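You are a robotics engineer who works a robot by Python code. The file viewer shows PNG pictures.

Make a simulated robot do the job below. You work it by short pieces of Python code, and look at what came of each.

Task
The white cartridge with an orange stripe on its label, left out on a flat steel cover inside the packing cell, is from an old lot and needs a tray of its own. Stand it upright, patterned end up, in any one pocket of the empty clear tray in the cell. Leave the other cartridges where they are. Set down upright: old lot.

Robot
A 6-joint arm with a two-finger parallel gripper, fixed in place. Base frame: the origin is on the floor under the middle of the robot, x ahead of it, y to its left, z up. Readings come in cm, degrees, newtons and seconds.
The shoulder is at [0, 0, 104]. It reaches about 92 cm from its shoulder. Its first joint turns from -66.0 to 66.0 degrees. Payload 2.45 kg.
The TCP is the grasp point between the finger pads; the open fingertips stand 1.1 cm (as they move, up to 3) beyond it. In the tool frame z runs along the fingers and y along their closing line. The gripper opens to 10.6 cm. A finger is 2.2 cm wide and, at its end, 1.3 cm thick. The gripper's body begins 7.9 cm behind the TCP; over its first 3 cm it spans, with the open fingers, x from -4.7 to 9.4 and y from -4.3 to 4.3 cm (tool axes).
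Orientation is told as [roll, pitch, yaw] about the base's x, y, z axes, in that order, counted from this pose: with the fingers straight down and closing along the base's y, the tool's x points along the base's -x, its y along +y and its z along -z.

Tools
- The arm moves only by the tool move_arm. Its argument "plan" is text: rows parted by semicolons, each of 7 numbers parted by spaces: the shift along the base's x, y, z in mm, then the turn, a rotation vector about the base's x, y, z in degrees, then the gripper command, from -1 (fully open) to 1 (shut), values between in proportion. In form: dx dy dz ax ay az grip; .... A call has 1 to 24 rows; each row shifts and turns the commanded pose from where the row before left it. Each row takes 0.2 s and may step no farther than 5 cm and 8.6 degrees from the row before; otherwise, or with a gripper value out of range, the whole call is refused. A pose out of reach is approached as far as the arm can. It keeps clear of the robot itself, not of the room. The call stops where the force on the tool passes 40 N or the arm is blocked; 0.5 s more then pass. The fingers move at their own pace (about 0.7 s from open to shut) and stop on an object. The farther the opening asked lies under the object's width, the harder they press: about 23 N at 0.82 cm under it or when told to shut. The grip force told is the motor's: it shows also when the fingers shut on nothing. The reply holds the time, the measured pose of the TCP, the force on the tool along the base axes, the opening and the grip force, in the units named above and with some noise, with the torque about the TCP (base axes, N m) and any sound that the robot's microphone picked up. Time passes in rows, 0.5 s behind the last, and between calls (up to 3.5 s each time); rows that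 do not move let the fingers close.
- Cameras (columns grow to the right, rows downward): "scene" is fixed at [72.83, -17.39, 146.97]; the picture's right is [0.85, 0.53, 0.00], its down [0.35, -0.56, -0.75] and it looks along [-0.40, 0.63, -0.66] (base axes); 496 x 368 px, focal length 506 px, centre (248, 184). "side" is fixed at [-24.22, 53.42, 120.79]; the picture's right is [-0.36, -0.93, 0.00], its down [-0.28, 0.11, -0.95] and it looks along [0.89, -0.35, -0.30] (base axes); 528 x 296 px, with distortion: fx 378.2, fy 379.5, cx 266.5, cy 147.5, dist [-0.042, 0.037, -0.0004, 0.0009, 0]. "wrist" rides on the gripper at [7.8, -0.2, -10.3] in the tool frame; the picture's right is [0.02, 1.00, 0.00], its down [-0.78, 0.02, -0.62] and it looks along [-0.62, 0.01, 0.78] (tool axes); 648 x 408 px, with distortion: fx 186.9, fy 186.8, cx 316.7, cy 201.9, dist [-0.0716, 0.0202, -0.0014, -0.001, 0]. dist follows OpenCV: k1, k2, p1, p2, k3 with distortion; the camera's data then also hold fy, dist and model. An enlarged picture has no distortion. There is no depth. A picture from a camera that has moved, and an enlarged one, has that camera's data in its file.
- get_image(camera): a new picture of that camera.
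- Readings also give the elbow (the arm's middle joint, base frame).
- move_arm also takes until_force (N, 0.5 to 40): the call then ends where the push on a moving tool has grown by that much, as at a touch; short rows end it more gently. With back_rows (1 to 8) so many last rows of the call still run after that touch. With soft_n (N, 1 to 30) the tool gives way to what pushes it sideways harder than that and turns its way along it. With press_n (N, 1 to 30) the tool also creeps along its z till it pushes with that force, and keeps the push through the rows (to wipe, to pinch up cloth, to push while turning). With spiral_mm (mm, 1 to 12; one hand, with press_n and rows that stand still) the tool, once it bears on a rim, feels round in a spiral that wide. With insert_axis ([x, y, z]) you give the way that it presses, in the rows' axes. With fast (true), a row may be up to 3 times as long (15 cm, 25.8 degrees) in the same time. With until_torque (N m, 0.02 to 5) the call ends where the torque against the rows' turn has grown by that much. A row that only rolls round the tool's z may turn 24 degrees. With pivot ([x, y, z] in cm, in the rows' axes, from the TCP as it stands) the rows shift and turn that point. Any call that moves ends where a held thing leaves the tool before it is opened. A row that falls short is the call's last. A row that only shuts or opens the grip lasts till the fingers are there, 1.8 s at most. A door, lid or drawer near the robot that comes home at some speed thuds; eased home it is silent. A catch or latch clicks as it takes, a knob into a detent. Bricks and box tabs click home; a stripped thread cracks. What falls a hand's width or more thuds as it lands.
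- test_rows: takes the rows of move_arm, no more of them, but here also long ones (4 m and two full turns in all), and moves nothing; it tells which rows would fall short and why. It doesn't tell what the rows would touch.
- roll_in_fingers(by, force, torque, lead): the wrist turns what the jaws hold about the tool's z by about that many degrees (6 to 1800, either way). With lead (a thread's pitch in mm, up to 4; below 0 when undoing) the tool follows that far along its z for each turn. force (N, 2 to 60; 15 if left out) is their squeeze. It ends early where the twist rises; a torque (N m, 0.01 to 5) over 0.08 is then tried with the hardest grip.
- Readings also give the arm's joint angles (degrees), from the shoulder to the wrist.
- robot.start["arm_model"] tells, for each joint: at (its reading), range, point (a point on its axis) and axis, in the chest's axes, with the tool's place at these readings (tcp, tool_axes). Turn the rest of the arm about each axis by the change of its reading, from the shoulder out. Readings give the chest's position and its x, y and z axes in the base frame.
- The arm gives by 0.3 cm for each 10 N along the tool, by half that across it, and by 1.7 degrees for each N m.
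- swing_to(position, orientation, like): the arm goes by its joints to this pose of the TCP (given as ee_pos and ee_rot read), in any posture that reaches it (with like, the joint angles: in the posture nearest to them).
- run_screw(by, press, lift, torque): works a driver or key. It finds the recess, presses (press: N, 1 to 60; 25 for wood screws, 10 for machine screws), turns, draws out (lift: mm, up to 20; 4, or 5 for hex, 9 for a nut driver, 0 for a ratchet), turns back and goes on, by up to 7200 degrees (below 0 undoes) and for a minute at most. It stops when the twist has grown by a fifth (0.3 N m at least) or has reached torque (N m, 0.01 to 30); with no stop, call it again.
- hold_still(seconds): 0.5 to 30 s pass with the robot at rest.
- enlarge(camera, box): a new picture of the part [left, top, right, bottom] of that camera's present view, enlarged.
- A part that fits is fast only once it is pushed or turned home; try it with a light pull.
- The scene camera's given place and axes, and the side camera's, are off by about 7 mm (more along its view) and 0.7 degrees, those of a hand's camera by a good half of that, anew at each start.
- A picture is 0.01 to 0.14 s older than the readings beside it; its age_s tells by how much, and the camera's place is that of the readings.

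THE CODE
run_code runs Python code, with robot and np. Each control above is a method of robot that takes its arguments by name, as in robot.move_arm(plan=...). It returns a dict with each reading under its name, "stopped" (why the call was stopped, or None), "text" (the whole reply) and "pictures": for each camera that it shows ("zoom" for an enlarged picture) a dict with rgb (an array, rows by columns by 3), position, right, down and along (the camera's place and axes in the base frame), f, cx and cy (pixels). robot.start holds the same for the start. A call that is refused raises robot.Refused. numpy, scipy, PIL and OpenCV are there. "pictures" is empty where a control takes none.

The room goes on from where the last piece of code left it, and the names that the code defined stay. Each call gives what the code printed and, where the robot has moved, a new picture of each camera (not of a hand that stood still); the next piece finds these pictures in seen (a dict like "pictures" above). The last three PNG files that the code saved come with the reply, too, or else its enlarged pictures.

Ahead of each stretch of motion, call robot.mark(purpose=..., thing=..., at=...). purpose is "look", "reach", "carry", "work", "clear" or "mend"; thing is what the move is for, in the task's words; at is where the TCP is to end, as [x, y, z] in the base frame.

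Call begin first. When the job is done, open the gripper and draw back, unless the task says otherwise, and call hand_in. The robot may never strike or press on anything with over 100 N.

Request:
begin()

```text
The code runs in /workdir/runs/start0.
time_s: 0.0
ee_pos: [23.74, 29.82, 109.77]
ee_rot: [0.2, -0.1, 0.0]
force: [-0.4, 0.1, -0.1]
wrist_torque: [0.03, -0.03, 0.02]
grip_width: 10.59
finger_force: 0.0
joint angles: [-51.5, -1.2, 0.0, 95.7, 0.0, 89.9, 51.5]
elbow: [-0.54, -0.43, 135.33]
chest position: [0.07, -0.02, 103.96]
chest axes: [[1.0, -0.0004, 0.0], [0.0004, 1.0, 0.0], [0.0, 0.0, 1.0]]
at 0 s; pictures: scene, wrist, side
```

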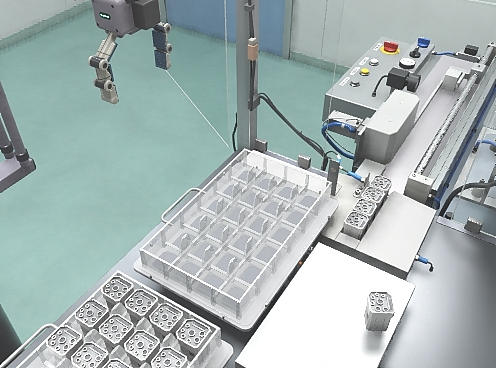

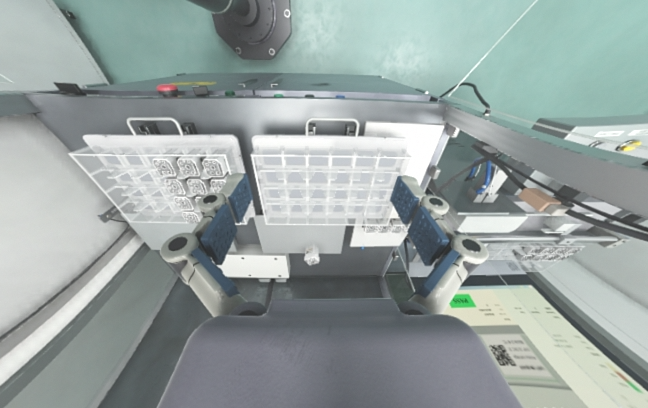

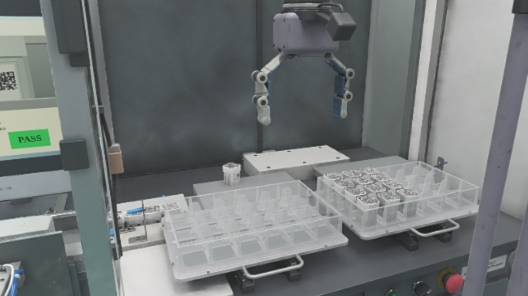

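```python
from PIL import Image
print(robot.start.keys())
print(robot.start['arm_model'])
for k,p in robot.start['pictures'].items():
    print(k,{a:b for a,b in p.items() if a!='rgb'})
z1=robot.enlarge(camera='scene',box=[345,275,415,345])
print(z1['text']); print({a:b for a,b in z1['pictures']['zoom'].items() if a!='rgb'}, z1['pictures']['zoom']['rgb'].shape)
z2=robot.enlarge(camera='side',box=[205,150,260,195])
z3=robot.enlarge(camera='wrist',box=[280,225,345,280])
```

```text
dict_keys(['stopped', 'text', 'time_s', 'ee_pos', 'ee_rot', 'force', 'wrist_torque', 'grip_width', 'finger_force', 'joint angles', 'elbow', 'chest position', 'chest axes', 'pictures', 'arm_model'])
{'at': [-51.51, -1.22, 0.0, 95.66, 0.03, 89.87, 51.51], 'range': [[-64.0, 64.0], [-52.0, 84.0], [0.0, 0.0], [28.0, 167.0], [-164.0, 164.0], [-115.0, 115.0], [-172.0, 172.0]], 'point': [[0.0, 0.0, -11.5], [0.0, 0.0, 0.0], [-0.12, -0.16, 9.36], [-0.41, -0.52, 31.19], [17.42, 21.91, 28.35], [23.65, 29.74, 28.35], [23.65, 29.75, 21.95]], 'axis': [[0.0, 0.0, -1.0], [0.0, 0.0, 0.0], [0.0, 0.0, 0.0], [0.0, 0.0, 0.0], [0.6224, 0.7827, 0.0], [-0.7827, 0.6224, 0.0006], [0.001, 0.0022, -1.0]], 'slides': [False, False, False, False, False, False, False], 'tcp': [23.67, 29.79, 5.75], 'tool_axes': [[-1.0, -0.0001, -0.001], [-0.0001, 1.0, 0.0022], [0.001, 0.0022, -1.0]]}
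scene {'position': array([ 72.83, -17.39, 146.97]), 'right': array([0.8457, 0.5337, 0.    ]), 'down': array([ 0.3546, -0.5619, -0.7473]), 'along': array([-0.3988,  0.632 , -0.6645]), 'f': 505.5, 'cx': 248.0, 'cy': 184.0, 'age_s': 0.032}
wrist {'position': array([ 16.12,  29.56, 120.1 ]), 'right': array([-2.230e-02,  9.998e-01,  7.000e-04]), 'down': array([0.7831, 0.017 , 0.6217]), 'along': array([ 0.6216,  0.0144, -0.7833]), 'f': 186.9, 'cx': 316.7, 'cy': 201.9, 'fy': 186.8, 'dist': array([-0.0716,  0.0202, -0.0014, -0.001 ,  0.    ]), 'model': 'radial', 'age_s': 0.042}
side {'position': array([-24.22,  53.42, 120.79]), 'right': array([-0.3623, -0.9321,  0.    ]), 'down': array([-0.2765,  0.1075, -0.955 ]), 'along': array([ 0.8901, -0.346 , -0.2966]), 'f': 378.2, 'cx': 266.5, 'cy': 147.5, 'fy': 379.5, 'dist': array([-0.042 ,  0.037 , -0.0004,  0.0009,  0.    ]), 'model': 'radial', 'age_s': 0.051}
5.26 times; it has an f, cx and cy of its own
{'position': array([ 72.83, -17.39, 146.97]), 'right': array([0.8457, 0.5337, 0.    ]), 'down': array([ 0.3546, -0.5619, -0.7473]), 'along': array([-0.3988,  0.632 , -0.6645]), 'f': 2657.7, 'cx': -445.9, 'cy': -478.4, 'age_s': 0.032} (368, 496, 3)
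at 0 s; pictures: 002_zoom.png, 003_zoom.png, 004_zoom.png
```

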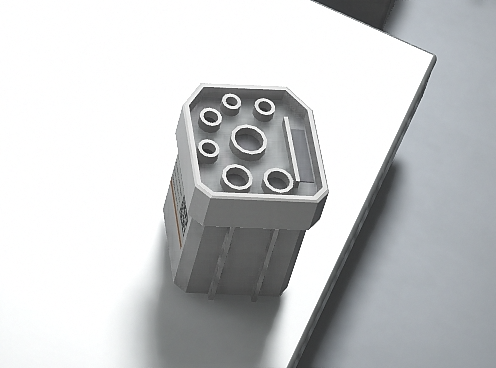

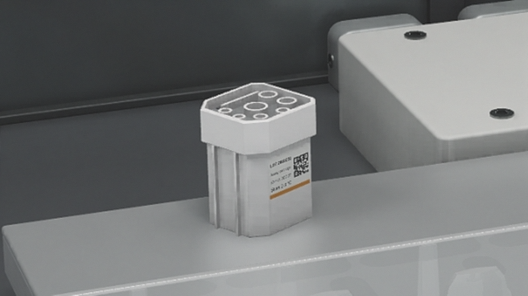

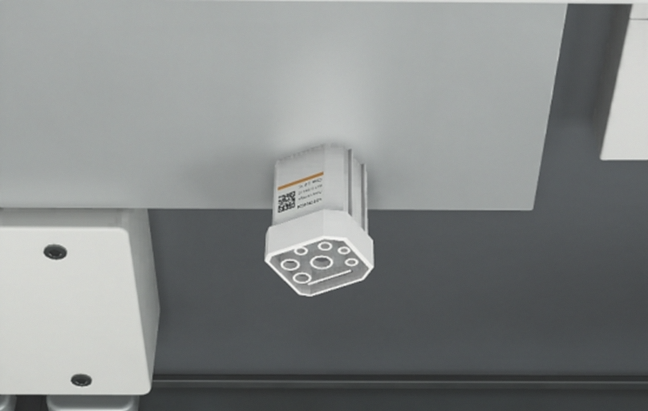

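```python
Z={}
Z['c_scene']=z1['pictures']['zoom'];Z['c_side']=z2['pictures']['zoom'];Z['c_wrist']=z3['pictures']['zoom']
Z['t_scene']=robot.enlarge(camera='scene',box=[125,140,355,335])['pictures']['zoom']
Z['t_side']=robot.enlarge(camera='side',box=[150,170,360,290])['pictures']['zoom']
Z['t_wrist']=robot.enlarge(camera='wrist',box=[235,115,425,235])['pictures']['zoom']
for k,p in Z.items(): print(k,p['f'],p['cx'],p['cy'],p['rgb'].shape)
```

```text
c_scene 2657.7 -445.9 -478.4 (368, 496, 3)
c_side 2493.5 488.4 -16.5 (296, 528, 3)
c_wrist 1363.8 354.7 -169.3 (411, 648, 3)
t_scene 954.0 263.1 83.0 (368, 496, 3)
t_side 926.5 292.7 -55.0 (296, 528, 3)
t_wrist 618.0 276.4 297.4 (411, 648, 3)
at 0 s; pictures: 005_zoom.png, 006_zoom.png, 007_zoom.png
```

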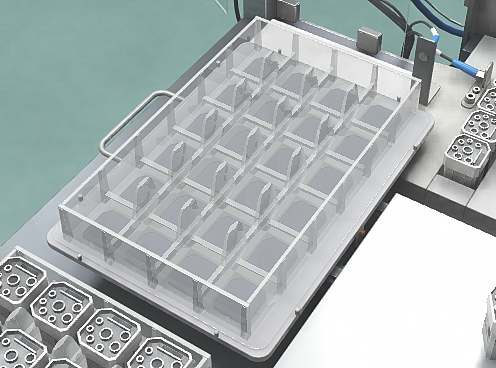

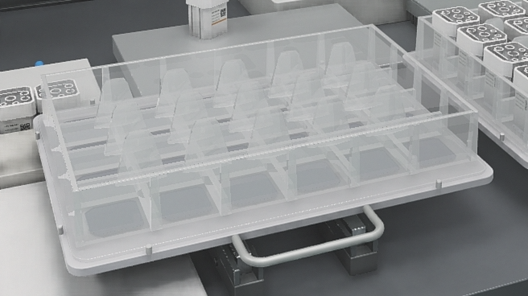

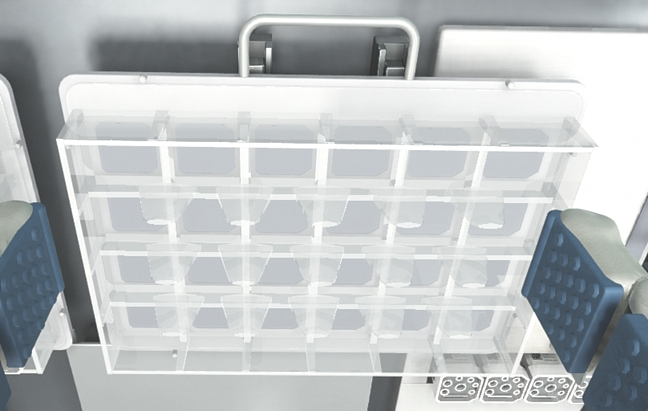

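```python
import cv2
def ray(p,u,v):
    if 'dist' in p and p.get('dist') is not None:
        K=np.array([[p['f'],0,p['cx']],[0,p.get('fy',p['f']),p['cy']],[0,0,1]])
        x,y=cv2.undistortPointsIter(np.array([[[u,v]]],float),K,np.array(p['dist']),None,None,(3,100,1e-9))[0,0]
    else:
        x=(u-p['cx'])/p['f'];y=(v-p['cy'])/p['f']
    d=np.array(p['right'])*x+np.array(p['down'])*y+np.array(p['along'])
    return np.array(p['position'],float),d/np.linalg.norm(d)
def tri(*obs):
    A=np.zeros((3,3));b=np.zeros(3);R=[]
    for p,u,v in obs:
        o,d=ray(p,u,v);M=np.eye(3)-np.outer(d,d);A+=M;b+=M@o;R.append((o,M))
    X=np.linalg.solve(A,b)
    return X.round(2),[round(float(np.linalg.norm(M@(X-o))),2) for o,M in R]
def onz(p,u,v,z):
    o,d=ray(p,u,v);return o+d*(z-o[2])/d[2]
def proj(p,X):
    X=np.array(X,float)-p['position'];x=X@p['right']/(X@p['along']);y=X@p['down']/(X@p['along'])
    if 'dist' in p:
        k1,k2,p1,p2,k3=p['dist'];r=x*x+y*y;s=1+k1*r+k2*r*r+k3*r**3
        x,y=x*s+2*p1*x*y+p2*(r+2*x*x),y*s+p1*(r+2*y*y)+2*p2*x*y
    return np.stack([x*p['f']+p['cx'],y*p.get('fy',p['f'])+p['cy']],-1)
s,w,d=Z['t_scene'],Z['t_wrist'],Z['t_side']
print('A',tri((s,257,17),(w,598,149),(d,76,190)))
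print('B',tri((s,418,79),(w,515,374),(d,42,73)))
print('C',tri((s,247,305),(w,107,371),(d,372,25)))
print('D',tri((s,60,205),(w,58,141),(d,478,112)))
s,w,d=Z['c_scene'],Z['c_wrist'],Z['c_side']
print('ctr',tri((s,248,139),(w,321.5,262),(d,256,106)))
print('ctr',tri((s,248,139),(w,321.5,262)),tri((w,321.5,262),(d,256,106)),tri((s,248,139),(d,256,106)))
Z['f_scene']=robot.enlarge(camera='scene',box=[60,260,230,368])['pictures']['zoom']
Z['p_scene']=robot.enlarge(camera='scene',box=[190,230,300,320])['pictures']['zoom']
Z['f_side']=robot.enlarge(camera='side',box=[310,155,430,240])['pictures']['zoom']
```

```text
A (array([30.9 , 47.7 , 87.35]), [0.18, 0.43, 0.38])
B (array([48.98, 47.65, 87.6 ]), [0.27, 0.47, 0.35])
C (array([49.24, 17.37, 87.51]), [0.21, 0.34, 0.52])
D (array([30.89, 17.35, 87.4 ]), [0.28, 0.35, 0.63])
ctr (array([65.82, 28.79, 86.7 ]), [0.15, 0.52, 0.48])
ctr (array([65.97, 29.17, 86.34]), [0.17, 0.17]) (array([63.58, 29.14, 87.86]), [0.26, 0.26]) (array([65.92, 28.4 , 86.87]), [0.14, 0.14])
at 0 s; pictures: 008_zoom.png, 009_zoom.png, 010_zoom.png
```

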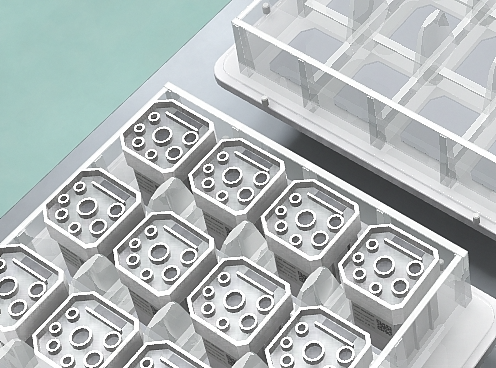

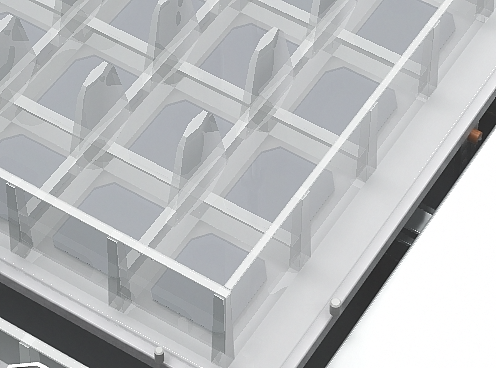

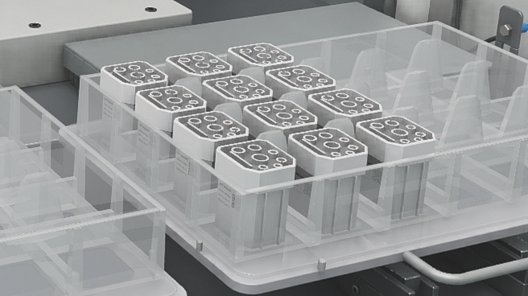

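```python
def ortho(p,x0,x1,y0,y1,z,res=40):
    # image: columns -> +y reversed (right = -y), rows -> -x (up=+x): view from above
    xs=np.arange(x1,x0,-1/res);ys=np.arange(y1,y0,-1/res)
    X,Y=np.meshgrid(xs,ys,indexing='ij')
    P=np.stack([X,Y,np.full_like(X,z)],-1)
    uv=proj(p,P).astype(np.float32)
    im=cv2.remap(p['rgb'],uv[...,0],uv[...,1],cv2.INTER_CUBIC)
    im=np.ascontiguousarray(im)
    for x in range(int(np.ceil(x0)),int(x1)+1):
        r=int(round((x1-x)*res));cv2.line(im,(0,r),(8,r),(255,0,0),1);cv2.putText(im,str(x),(9,r+4),0,0.35,(255,0,0),1)
    for y in range(int(np.ceil(y0)),int(y1)+1):
        c=int(round((y1-y)*res));cv2.line(im,(c,0),(c,8),(255,0,0),1);cv2.putText(im,str(y),(c-7,20),0,0.35,(255,0,0),1)
    return im
a=ortho(Z['c_scene'],62,70,25,33,86.5,60);b=ortho(Z['c_wrist'],62,70,25,33,86.5,60)
Image.fromarray(np.hstack([a,b])).save('o1.png')
print(tri((Z['f_scene'],167,133),(Z['f_side'],260,157)))
print(tri((Z['f_scene'],384,265),(Z['f_side'],137,73)))
Image.fromarray(ortho(Z['f_scene'],29,51,-3,14,88,40)).save('o2.png')
Image.fromarray(np.hstack([cv2.resize(Z['c_scene']['rgb'][60:320,140:350],None,fx=3,fy=3,interpolation=cv2.INTER_CUBIC),cv2.resize(Z['c_side']['rgb'][65:260,180:330],None,fx=4,fy=4,interpolation=cv2.INTER_CUBIC)])).save('o3.png')
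```

```text
(array([33.26,  9.46, 88.14]), [0.54, 0.54])
(array([46.87,  9.29, 88.35]), [0.36, 0.36])
at 0 s; pictures: o1.png, o2.png, o3.png
```

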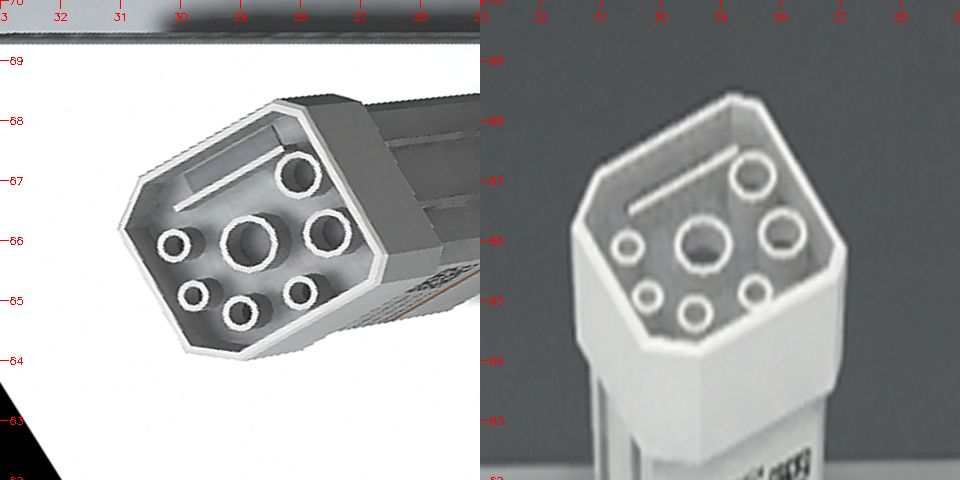

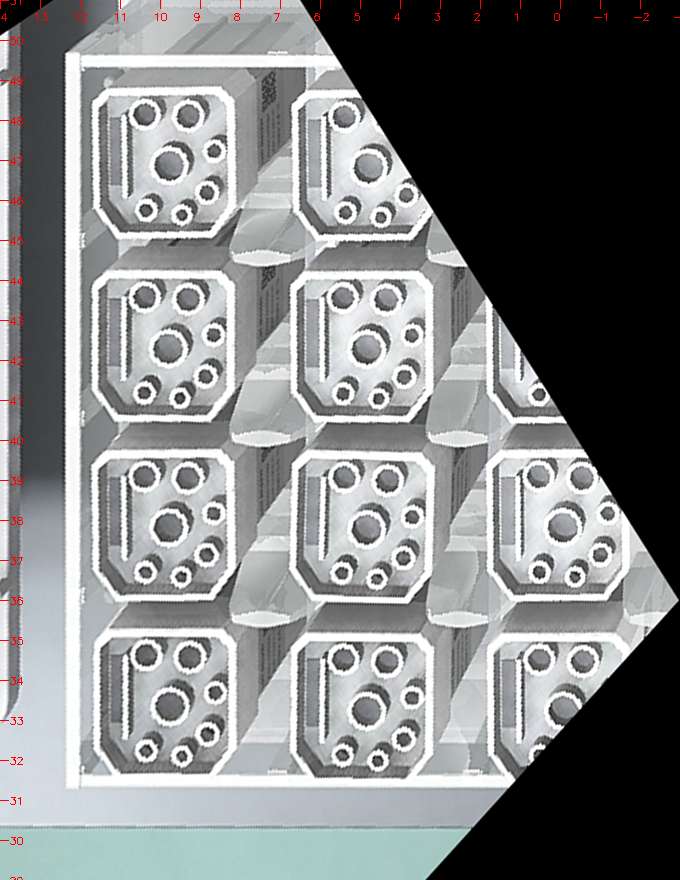

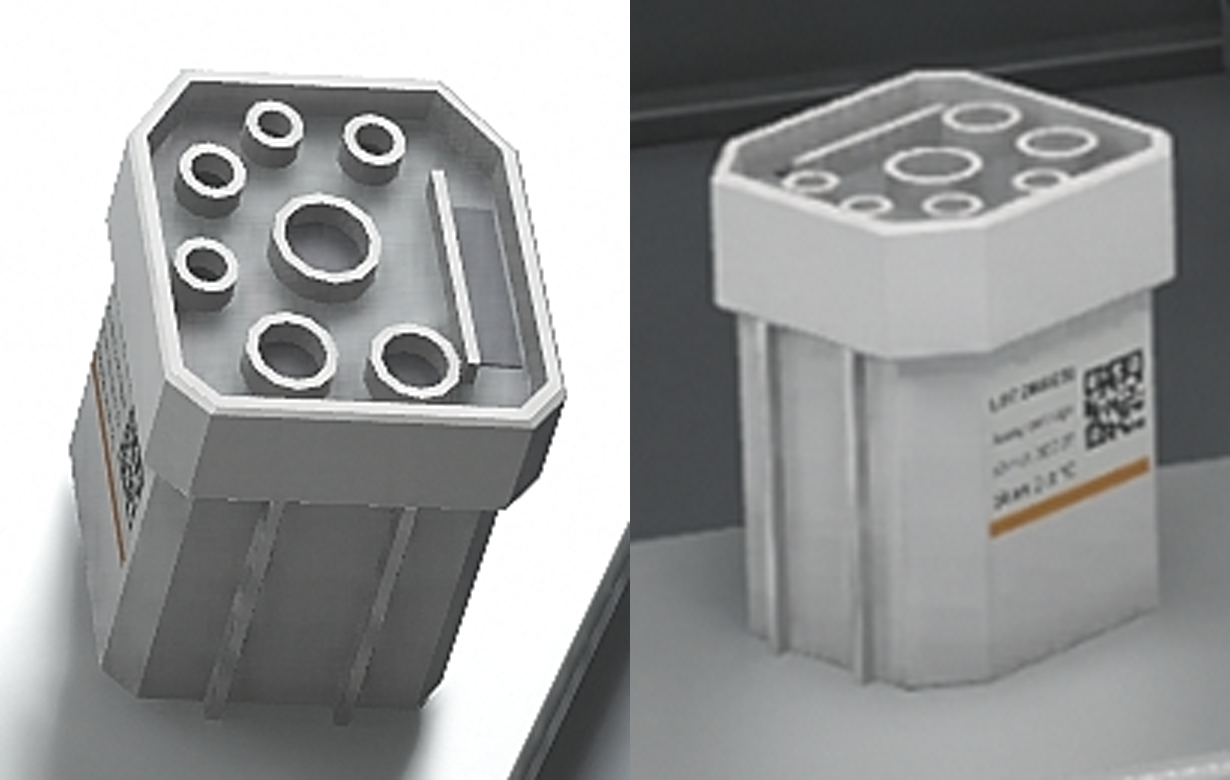

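```python
def zoom(cam,X,half):
    base=robot.get_image(camera=cam)['pictures'][cam]
    u,v=proj(base,X);h,w=base['rgb'].shape[:2]
    hx=half;hy=half*h/w
    box=[int(max(0,u-hx)),int(max(0,v-hy)),int(min(w,u+hx)),int(min(h,v+hy))]
    return robot.enlarge(camera=cam,box=box)['pictures']['zoom']
for i in range(4):
    p=robot.get_image(camera='wrist');print(p['text']);p=p['pictures']['wrist'];print(p['position'],p['along'],p['right'])
W0={}
for n,X in dict(c=[65.9,29,85],A=[33,44,86],B=[47,44,86],C=[47,21,86],D=[33,21,86],F1=[35,7,88],F2=[45,7,88],L=[55,55,85],M=[72,12,82]).items():
    W0[n]=zoom('wrist',X,54)
W0['p']=zoom('wrist',[43,30,84],48)
Z['p_scene']=zoom('scene',[44,30,85],48)
Z['p_side']=zoom('side',[44,30,85],48)
for n,p in [('a',W0['p']),('b',Z['p_scene']),('c',Z['p_side'])]:
    Image.fromarray(cv2.resize(p['rgb'],None,fx=2,fy=2,interpolation=cv2.INTER_CUBIC)).save(n+'.png')
```

```text
taken
[ 16.12  29.56 120.1 ] [ 0.6216  0.0144 -0.7833] [-2.230e-02  9.998e-01  7.000e-04]
taken
[ 16.12  29.56 120.1 ] [ 0.6216  0.0144 -0.7833] [-2.230e-02  9.998e-01  7.000e-04]
taken
[ 16.12  29.56 120.1 ] [ 0.6216  0.0144 -0.7833] [-2.230e-02  9.998e-01  7.000e-04]
taken
[ 16.12  29.56 120.1 ] [ 0.6216  0.0144 -0.7833] [-2.230e-02  9.998e-01  7.000e-04]
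at 0 s; pictures: a.png, b.png, c.png
```

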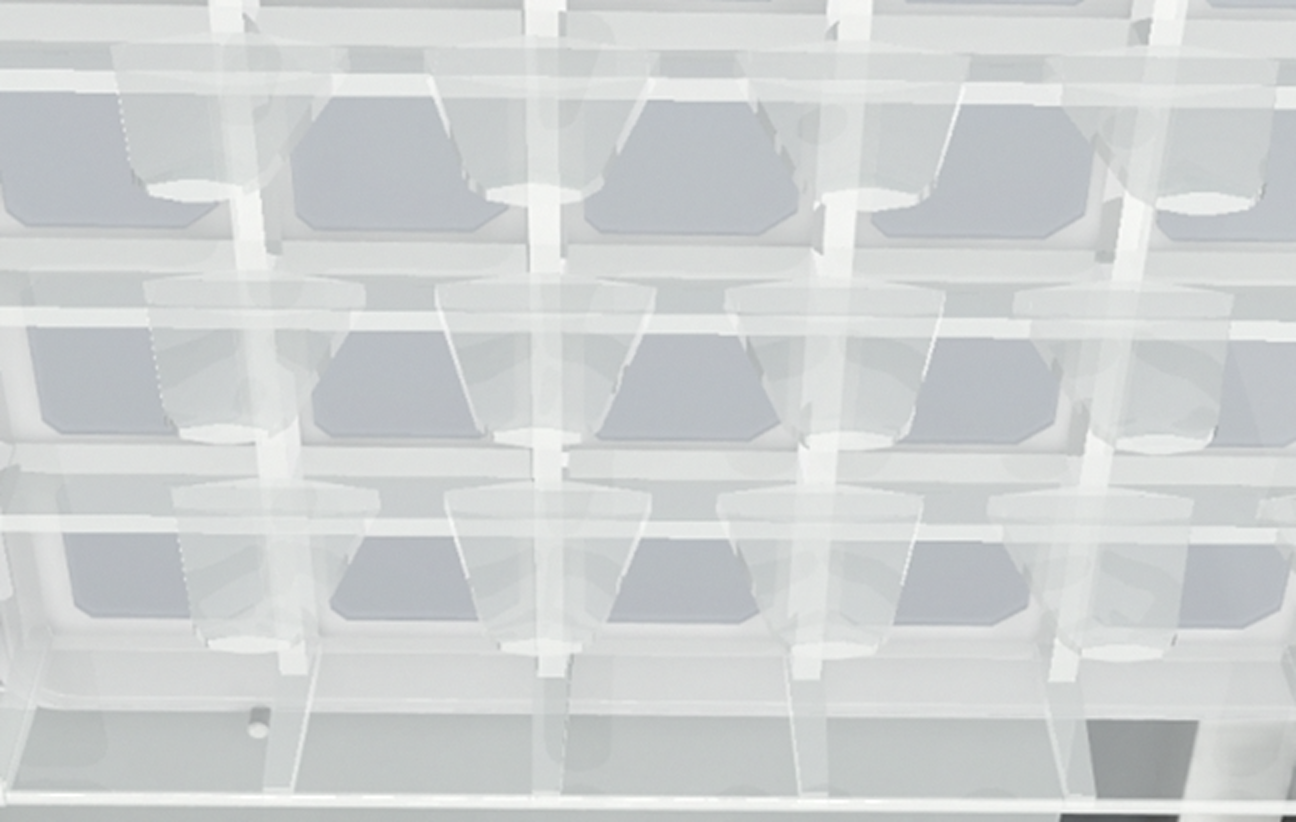

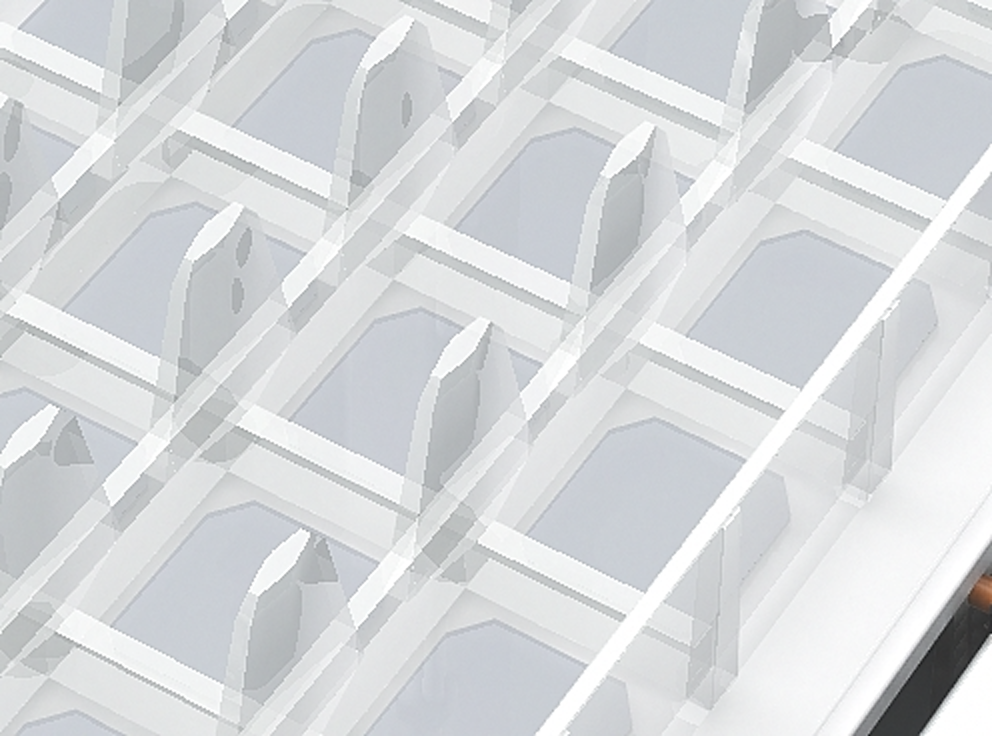

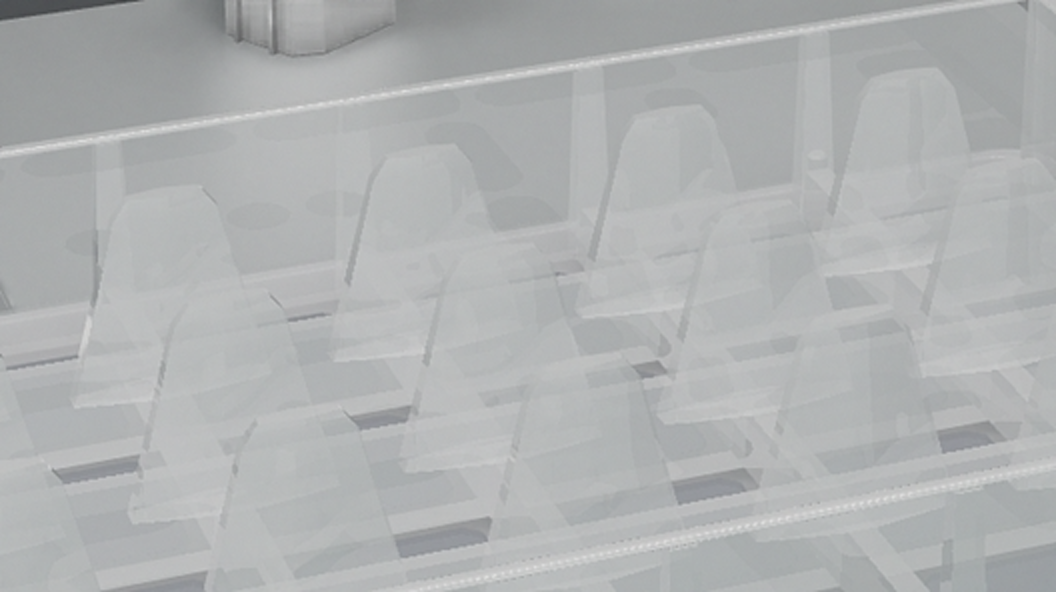

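```python
from scipy.spatial.transform import Rotation as Rot
def g_of(w): return float(np.clip(1-w/5.3,-1,1))
def ease(n):
    t=np.linspace(0,1,n+1);return t*t*(3-2*t)
def rows(P,RV,G):
    P=np.array(P);out=[]
    for i in range(1,len(P)):
        d=(P[i]-P[i-1])*10;r=RV[i]-RV[i-1]
        out.append(' '.join('%.3f'%v for v in [*d,*r,G[i]]))
    return '; '.join(out)
def bez(pts,s):
    pts=[np.tile(np.array(p,float),(len(s),1)) for p in pts];s=s[:,None]
    while len(pts)>1: pts=[a*(1-s)+b*s for a,b in zip(pts[:-1],pts[1:])]
    return pts[0]
p0=np.array(robot.start['ee_pos']);p1=np.array([66.0,29.1,94.5])
s=ease(16)
P=bez([p0,[50,29.4,106],[65,29.1,102],p1],s)
plan=rows(P,s[:,None]*np.array([0,0,-61.]),-1+s*(g_of(6.0)+1))
print(np.linalg.norm(np.diff(P,axis=0),axis=1).max())
print(robot.test_rows(plan=plan)['text'])
```

```text
5.146484640454379
would fall short: row 10, 11, 12, 13, 14, 15, 16 (row 10: the arm is stretched; short by 1.0 cm and 2.0 degrees; no clear posture reaches the last pose from here; it does with the tool turned by [15.0, -26.0, 0.0] degrees about the base axes)
at 0 s; pictures: scene, wrist, side
```

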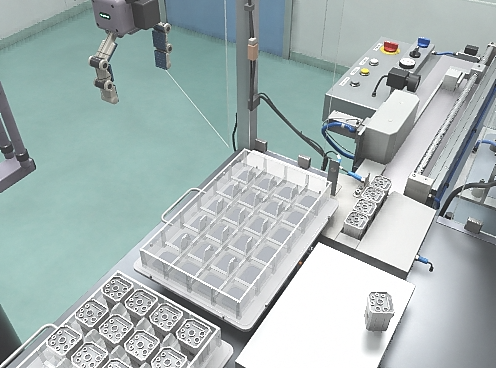

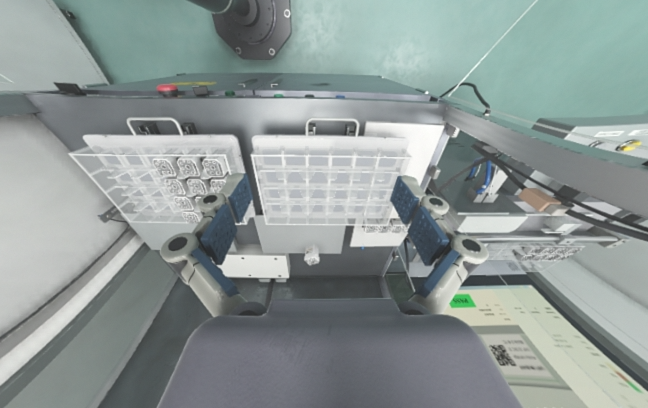

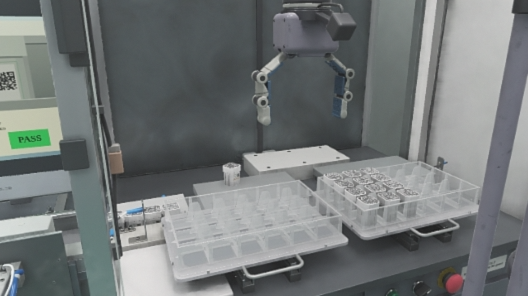

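```python
Image.fromarray(np.hstack([ortho(Z['p_scene'],38,50,21,38,83.3,40),ortho(W0['p'],38,50,21,38,83.3,40)])).save('a.png')
Image.fromarray(np.hstack([ortho(Z['p_scene'],38,50,21,38,87.3,40),ortho(W0['p'],38,50,21,38,87.3,40)])).save('b.png')
g1=zoom('side',[23.7,29.8,117],110);g2=zoom('scene',[23.7,29.8,113],80)
Image.fromarray(np.hstack([cv2.resize(g1['rgb'],(1056,592))[:,200:850],cv2.resize(g2['rgb'],(798,592))])).save('c.png')
print('bottom', tri((Z['c_side'],180+865/4,65+683/4),(Z['c_wrist'],350,149)))
for z in (81.3,81.6,81.9): print(z,onz(Z['c_scene'],140+213/3,60+718/3,z),onz(Z['c_scene'],140+343/3,60+724/3,z))
```

```text
bottom (array([53.16, 28.77, 88.17]), [2.5, 2.5])
81.3 [66.4352852  27.18505738 81.3       ] [67.48382313 27.7718956  81.3       ]
81.6 [66.46449815 26.98142532 81.6       ] [67.50824605 27.56558269 81.6       ]
81.9 [66.4937111  26.77779326 81.9       ] [67.53266897 27.35926978 81.9       ]
at 0 s; pictures: a.png, b.png, c.png
```

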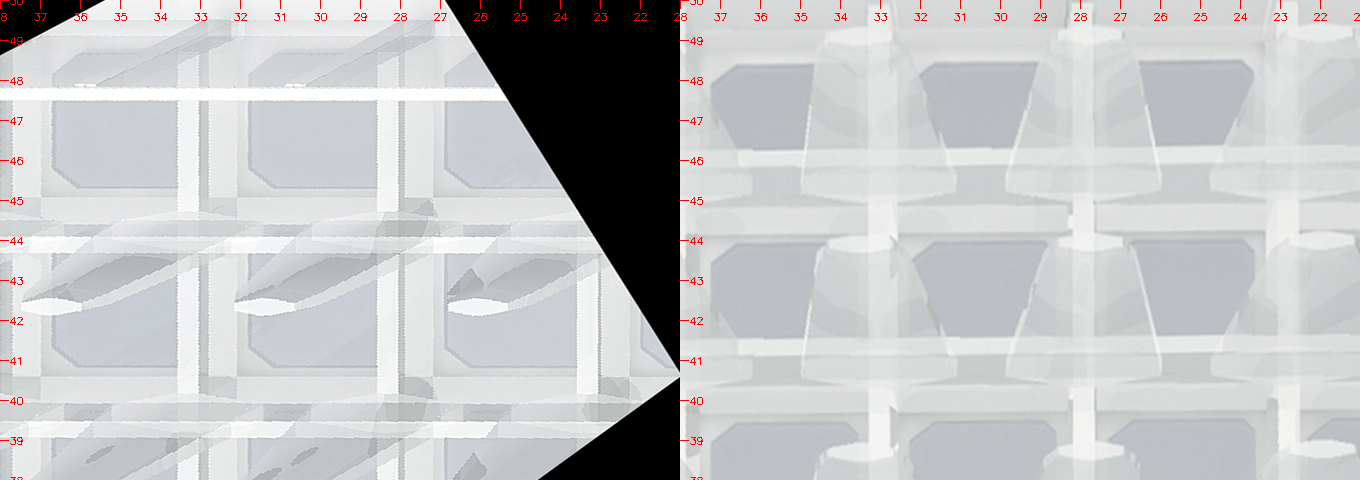

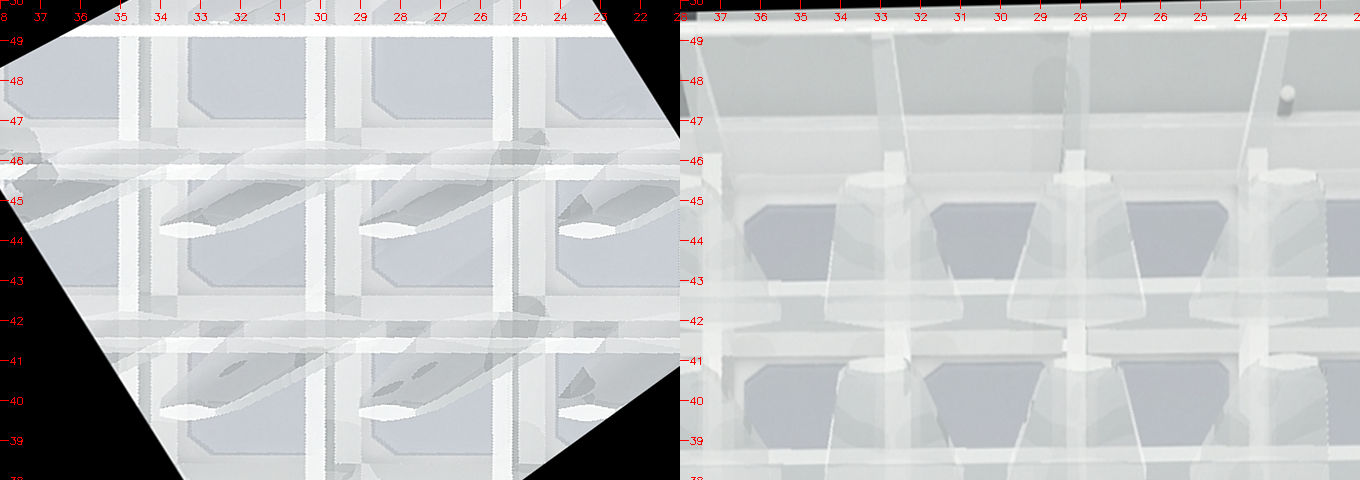

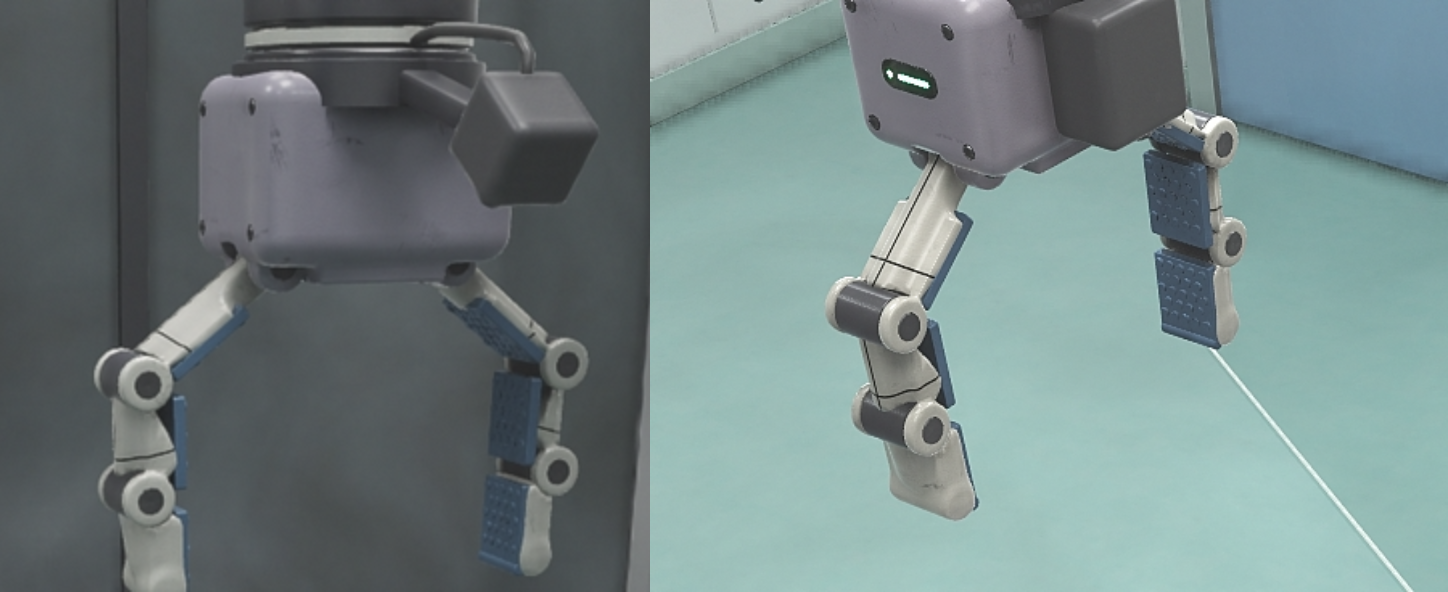

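```python
R0=np.diag([-1.,1,-1])
def Rw(rpy): return Rot.from_euler('xyz',rpy,degrees=True)
def Rt(rpy): return Rw(rpy).as_matrix()@R0
rg=[0,-20,29];zt=Rt(rg)[:,2]
cap=np.array([66.05,29.05,85.9]);pg=cap-1.7*zt;ph=pg-6*zt
rv=(Rw(rg)*Rw([0,0,0]).inv()).as_rotvec(degrees=True)
s=ease(17)
P=bez([p0,[42,29,108],ph-7*zt,ph],s)
plan=rows(P,s[:,None]*rv,-1+s*(g_of(6.0)+1))
print(zt,pg,ph,np.linalg.norm(np.diff(P,axis=0),axis=1).max())
g6=g_of(6.0)
print(robot.test_rows(plan=plan+'; %.2f %.2f %.2f 0 0 0 %.2f'%(*(zt*65),g6)+'; 0 0 30 0 0 0 0; -50 0 60 0 0 0 0')['text'])
```

```text
[ 0.29913756  0.16581466 -0.93969262] [65.54146615 28.76811509 87.49747746] [63.74664081 27.77322715 93.13563318] 4.486280327384138
every row is in reach
at 0 s; pictures: scene, wrist, side
```

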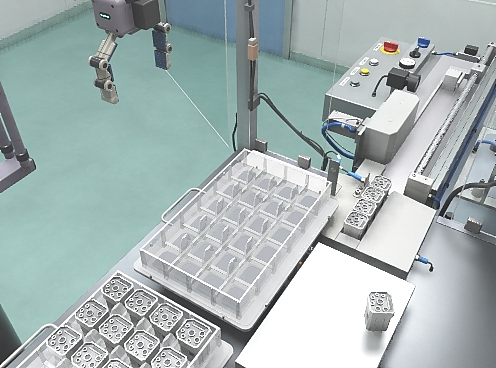

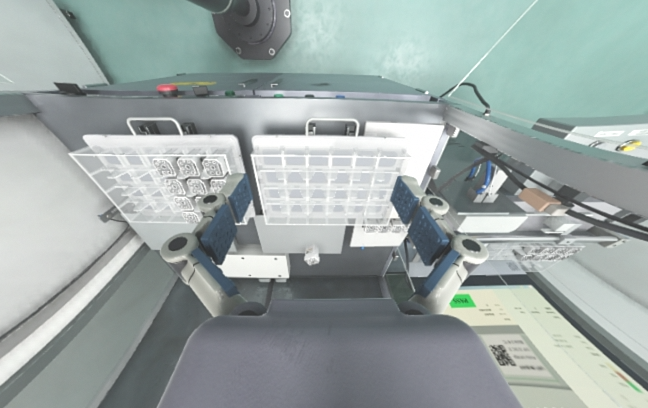

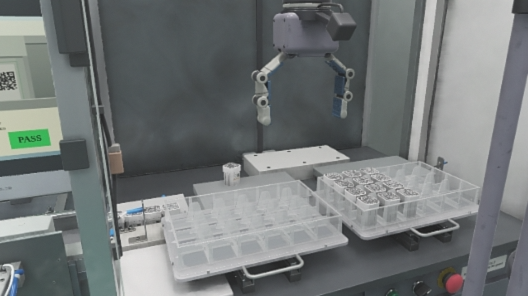

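```python
W0['fl']=robot.enlarge(camera='wrist',box=[170,160,290,240])['pictures']['zoom']
W0['fr']=robot.enlarge(camera='wrist',box=[350,160,470,240])['pictures']['zoom']
S0={n:zoom('scene',X,42) for n,X in dict(A=[32,46,86],B=[48,46,86],C=[48,19,86],D=[32,19,86],F1=[35,7,88],F2=[45,9,88],L=[55,55,85]).items()}
robot.mark(purpose='reach',thing='white cartridge with an orange stripe',at=[float(v) for v in pg])
r1=robot.move_arm(plan=plan);print(r1['text'])
H={c:zoom(c,[65,28.5,87.5],h) for c,h in [('scene',55),('side',50),('wrist',80)]}
```

```text
time_s: 4.0
ee_pos: [63.72, 27.81, 92.99]
ee_rot: [-0.1, -20.2, 29.1]
force: [0.1, 0.0, 0.0]
wrist_torque: [0.04, 0.01, -0.03]
grip_width: 5.91
finger_force: 0.0
joint angles: [-22.9, 51.4, 0.0, 108.6, 2.2, 69.9, -6.6]
elbow: [22.65, 9.5, 123.43]
joints allow a turn about the tool's z of: [180.0, -160.0]
chest position: [0.07, -0.02, 103.96]
chest axes: [[1.0, 0.0, 0.0], [0.0, 1.0, 0.0], [0.0, 0.0, 1.0]]
at 4 s; pictures: scene, wrist, side, 065_zoom.png, 067_zoom.png, 069_zoom.png
```

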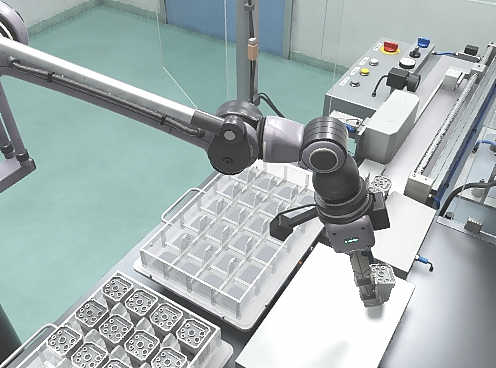

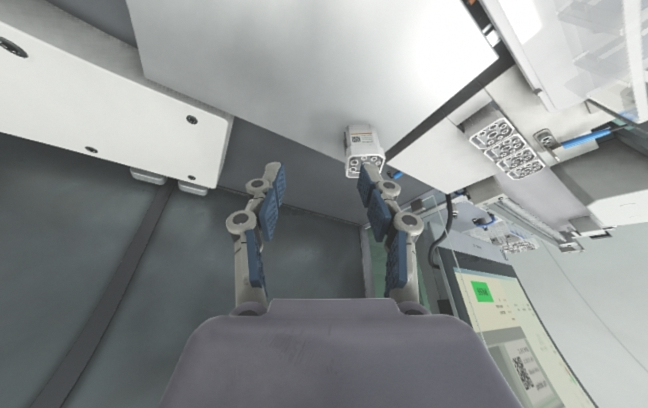

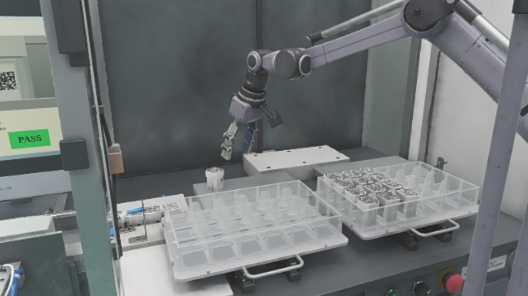

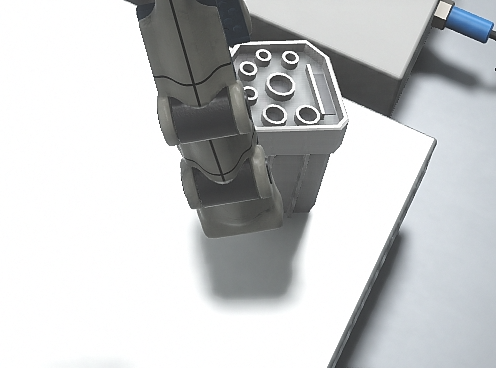

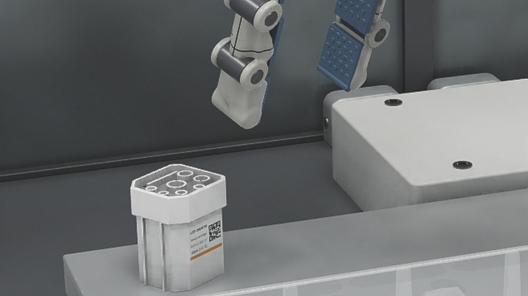

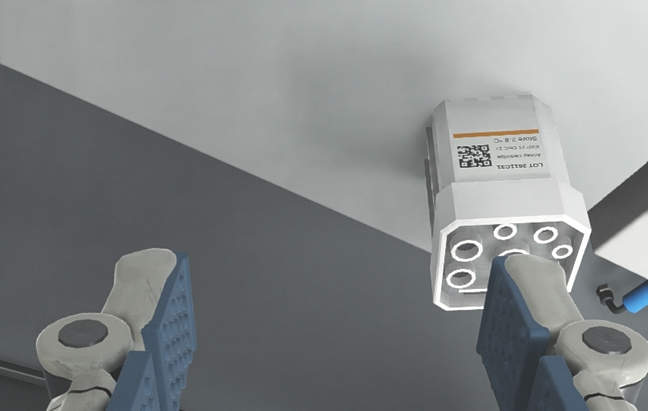

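```python
print(tri((H['scene'],280,85),(H['side'],177,184)))
H2={c:zoom(c,[64.5,33.5,85.5],h) for c,h in [('scene',42),('side',44),('wrist',54)]}
Image.fromarray(np.hstack([ortho(H2[c],60,68,29.5,37.5,86.5,55) for c in ('scene','wrist','side')])).save('a.png')
Image.fromarray(np.hstack([ortho(H[c],60,68,29.5,37.5,86.5,55) for c in ('scene','wrist','side')])).save('b.png')
Image.fromarray(cv2.resize(H2['wrist']['rgb'],None,fx=2,fy=2,interpolation=cv2.INTER_CUBIC)).save('c.png')
print({a:b for a,b in H2['wrist'].items() if a!='rgb'})
```

```text
(array([64.24, 33.3 , 86.79]), [0.11, 0.11])
{'position': array([ 54.53,  22.33, 100.13]), 'right': array([-0.5027,  0.8644, -0.0087]), 'down': array([0.4466, 0.2682, 0.8536]), 'along': array([ 0.7402,  0.4252, -0.5208]), 'f': 1088.0, 'cx': 57.0, 'cy': 491.3, 'age_s': 0.045}
at 4 s; pictures: a.png, b.png, c.png
```

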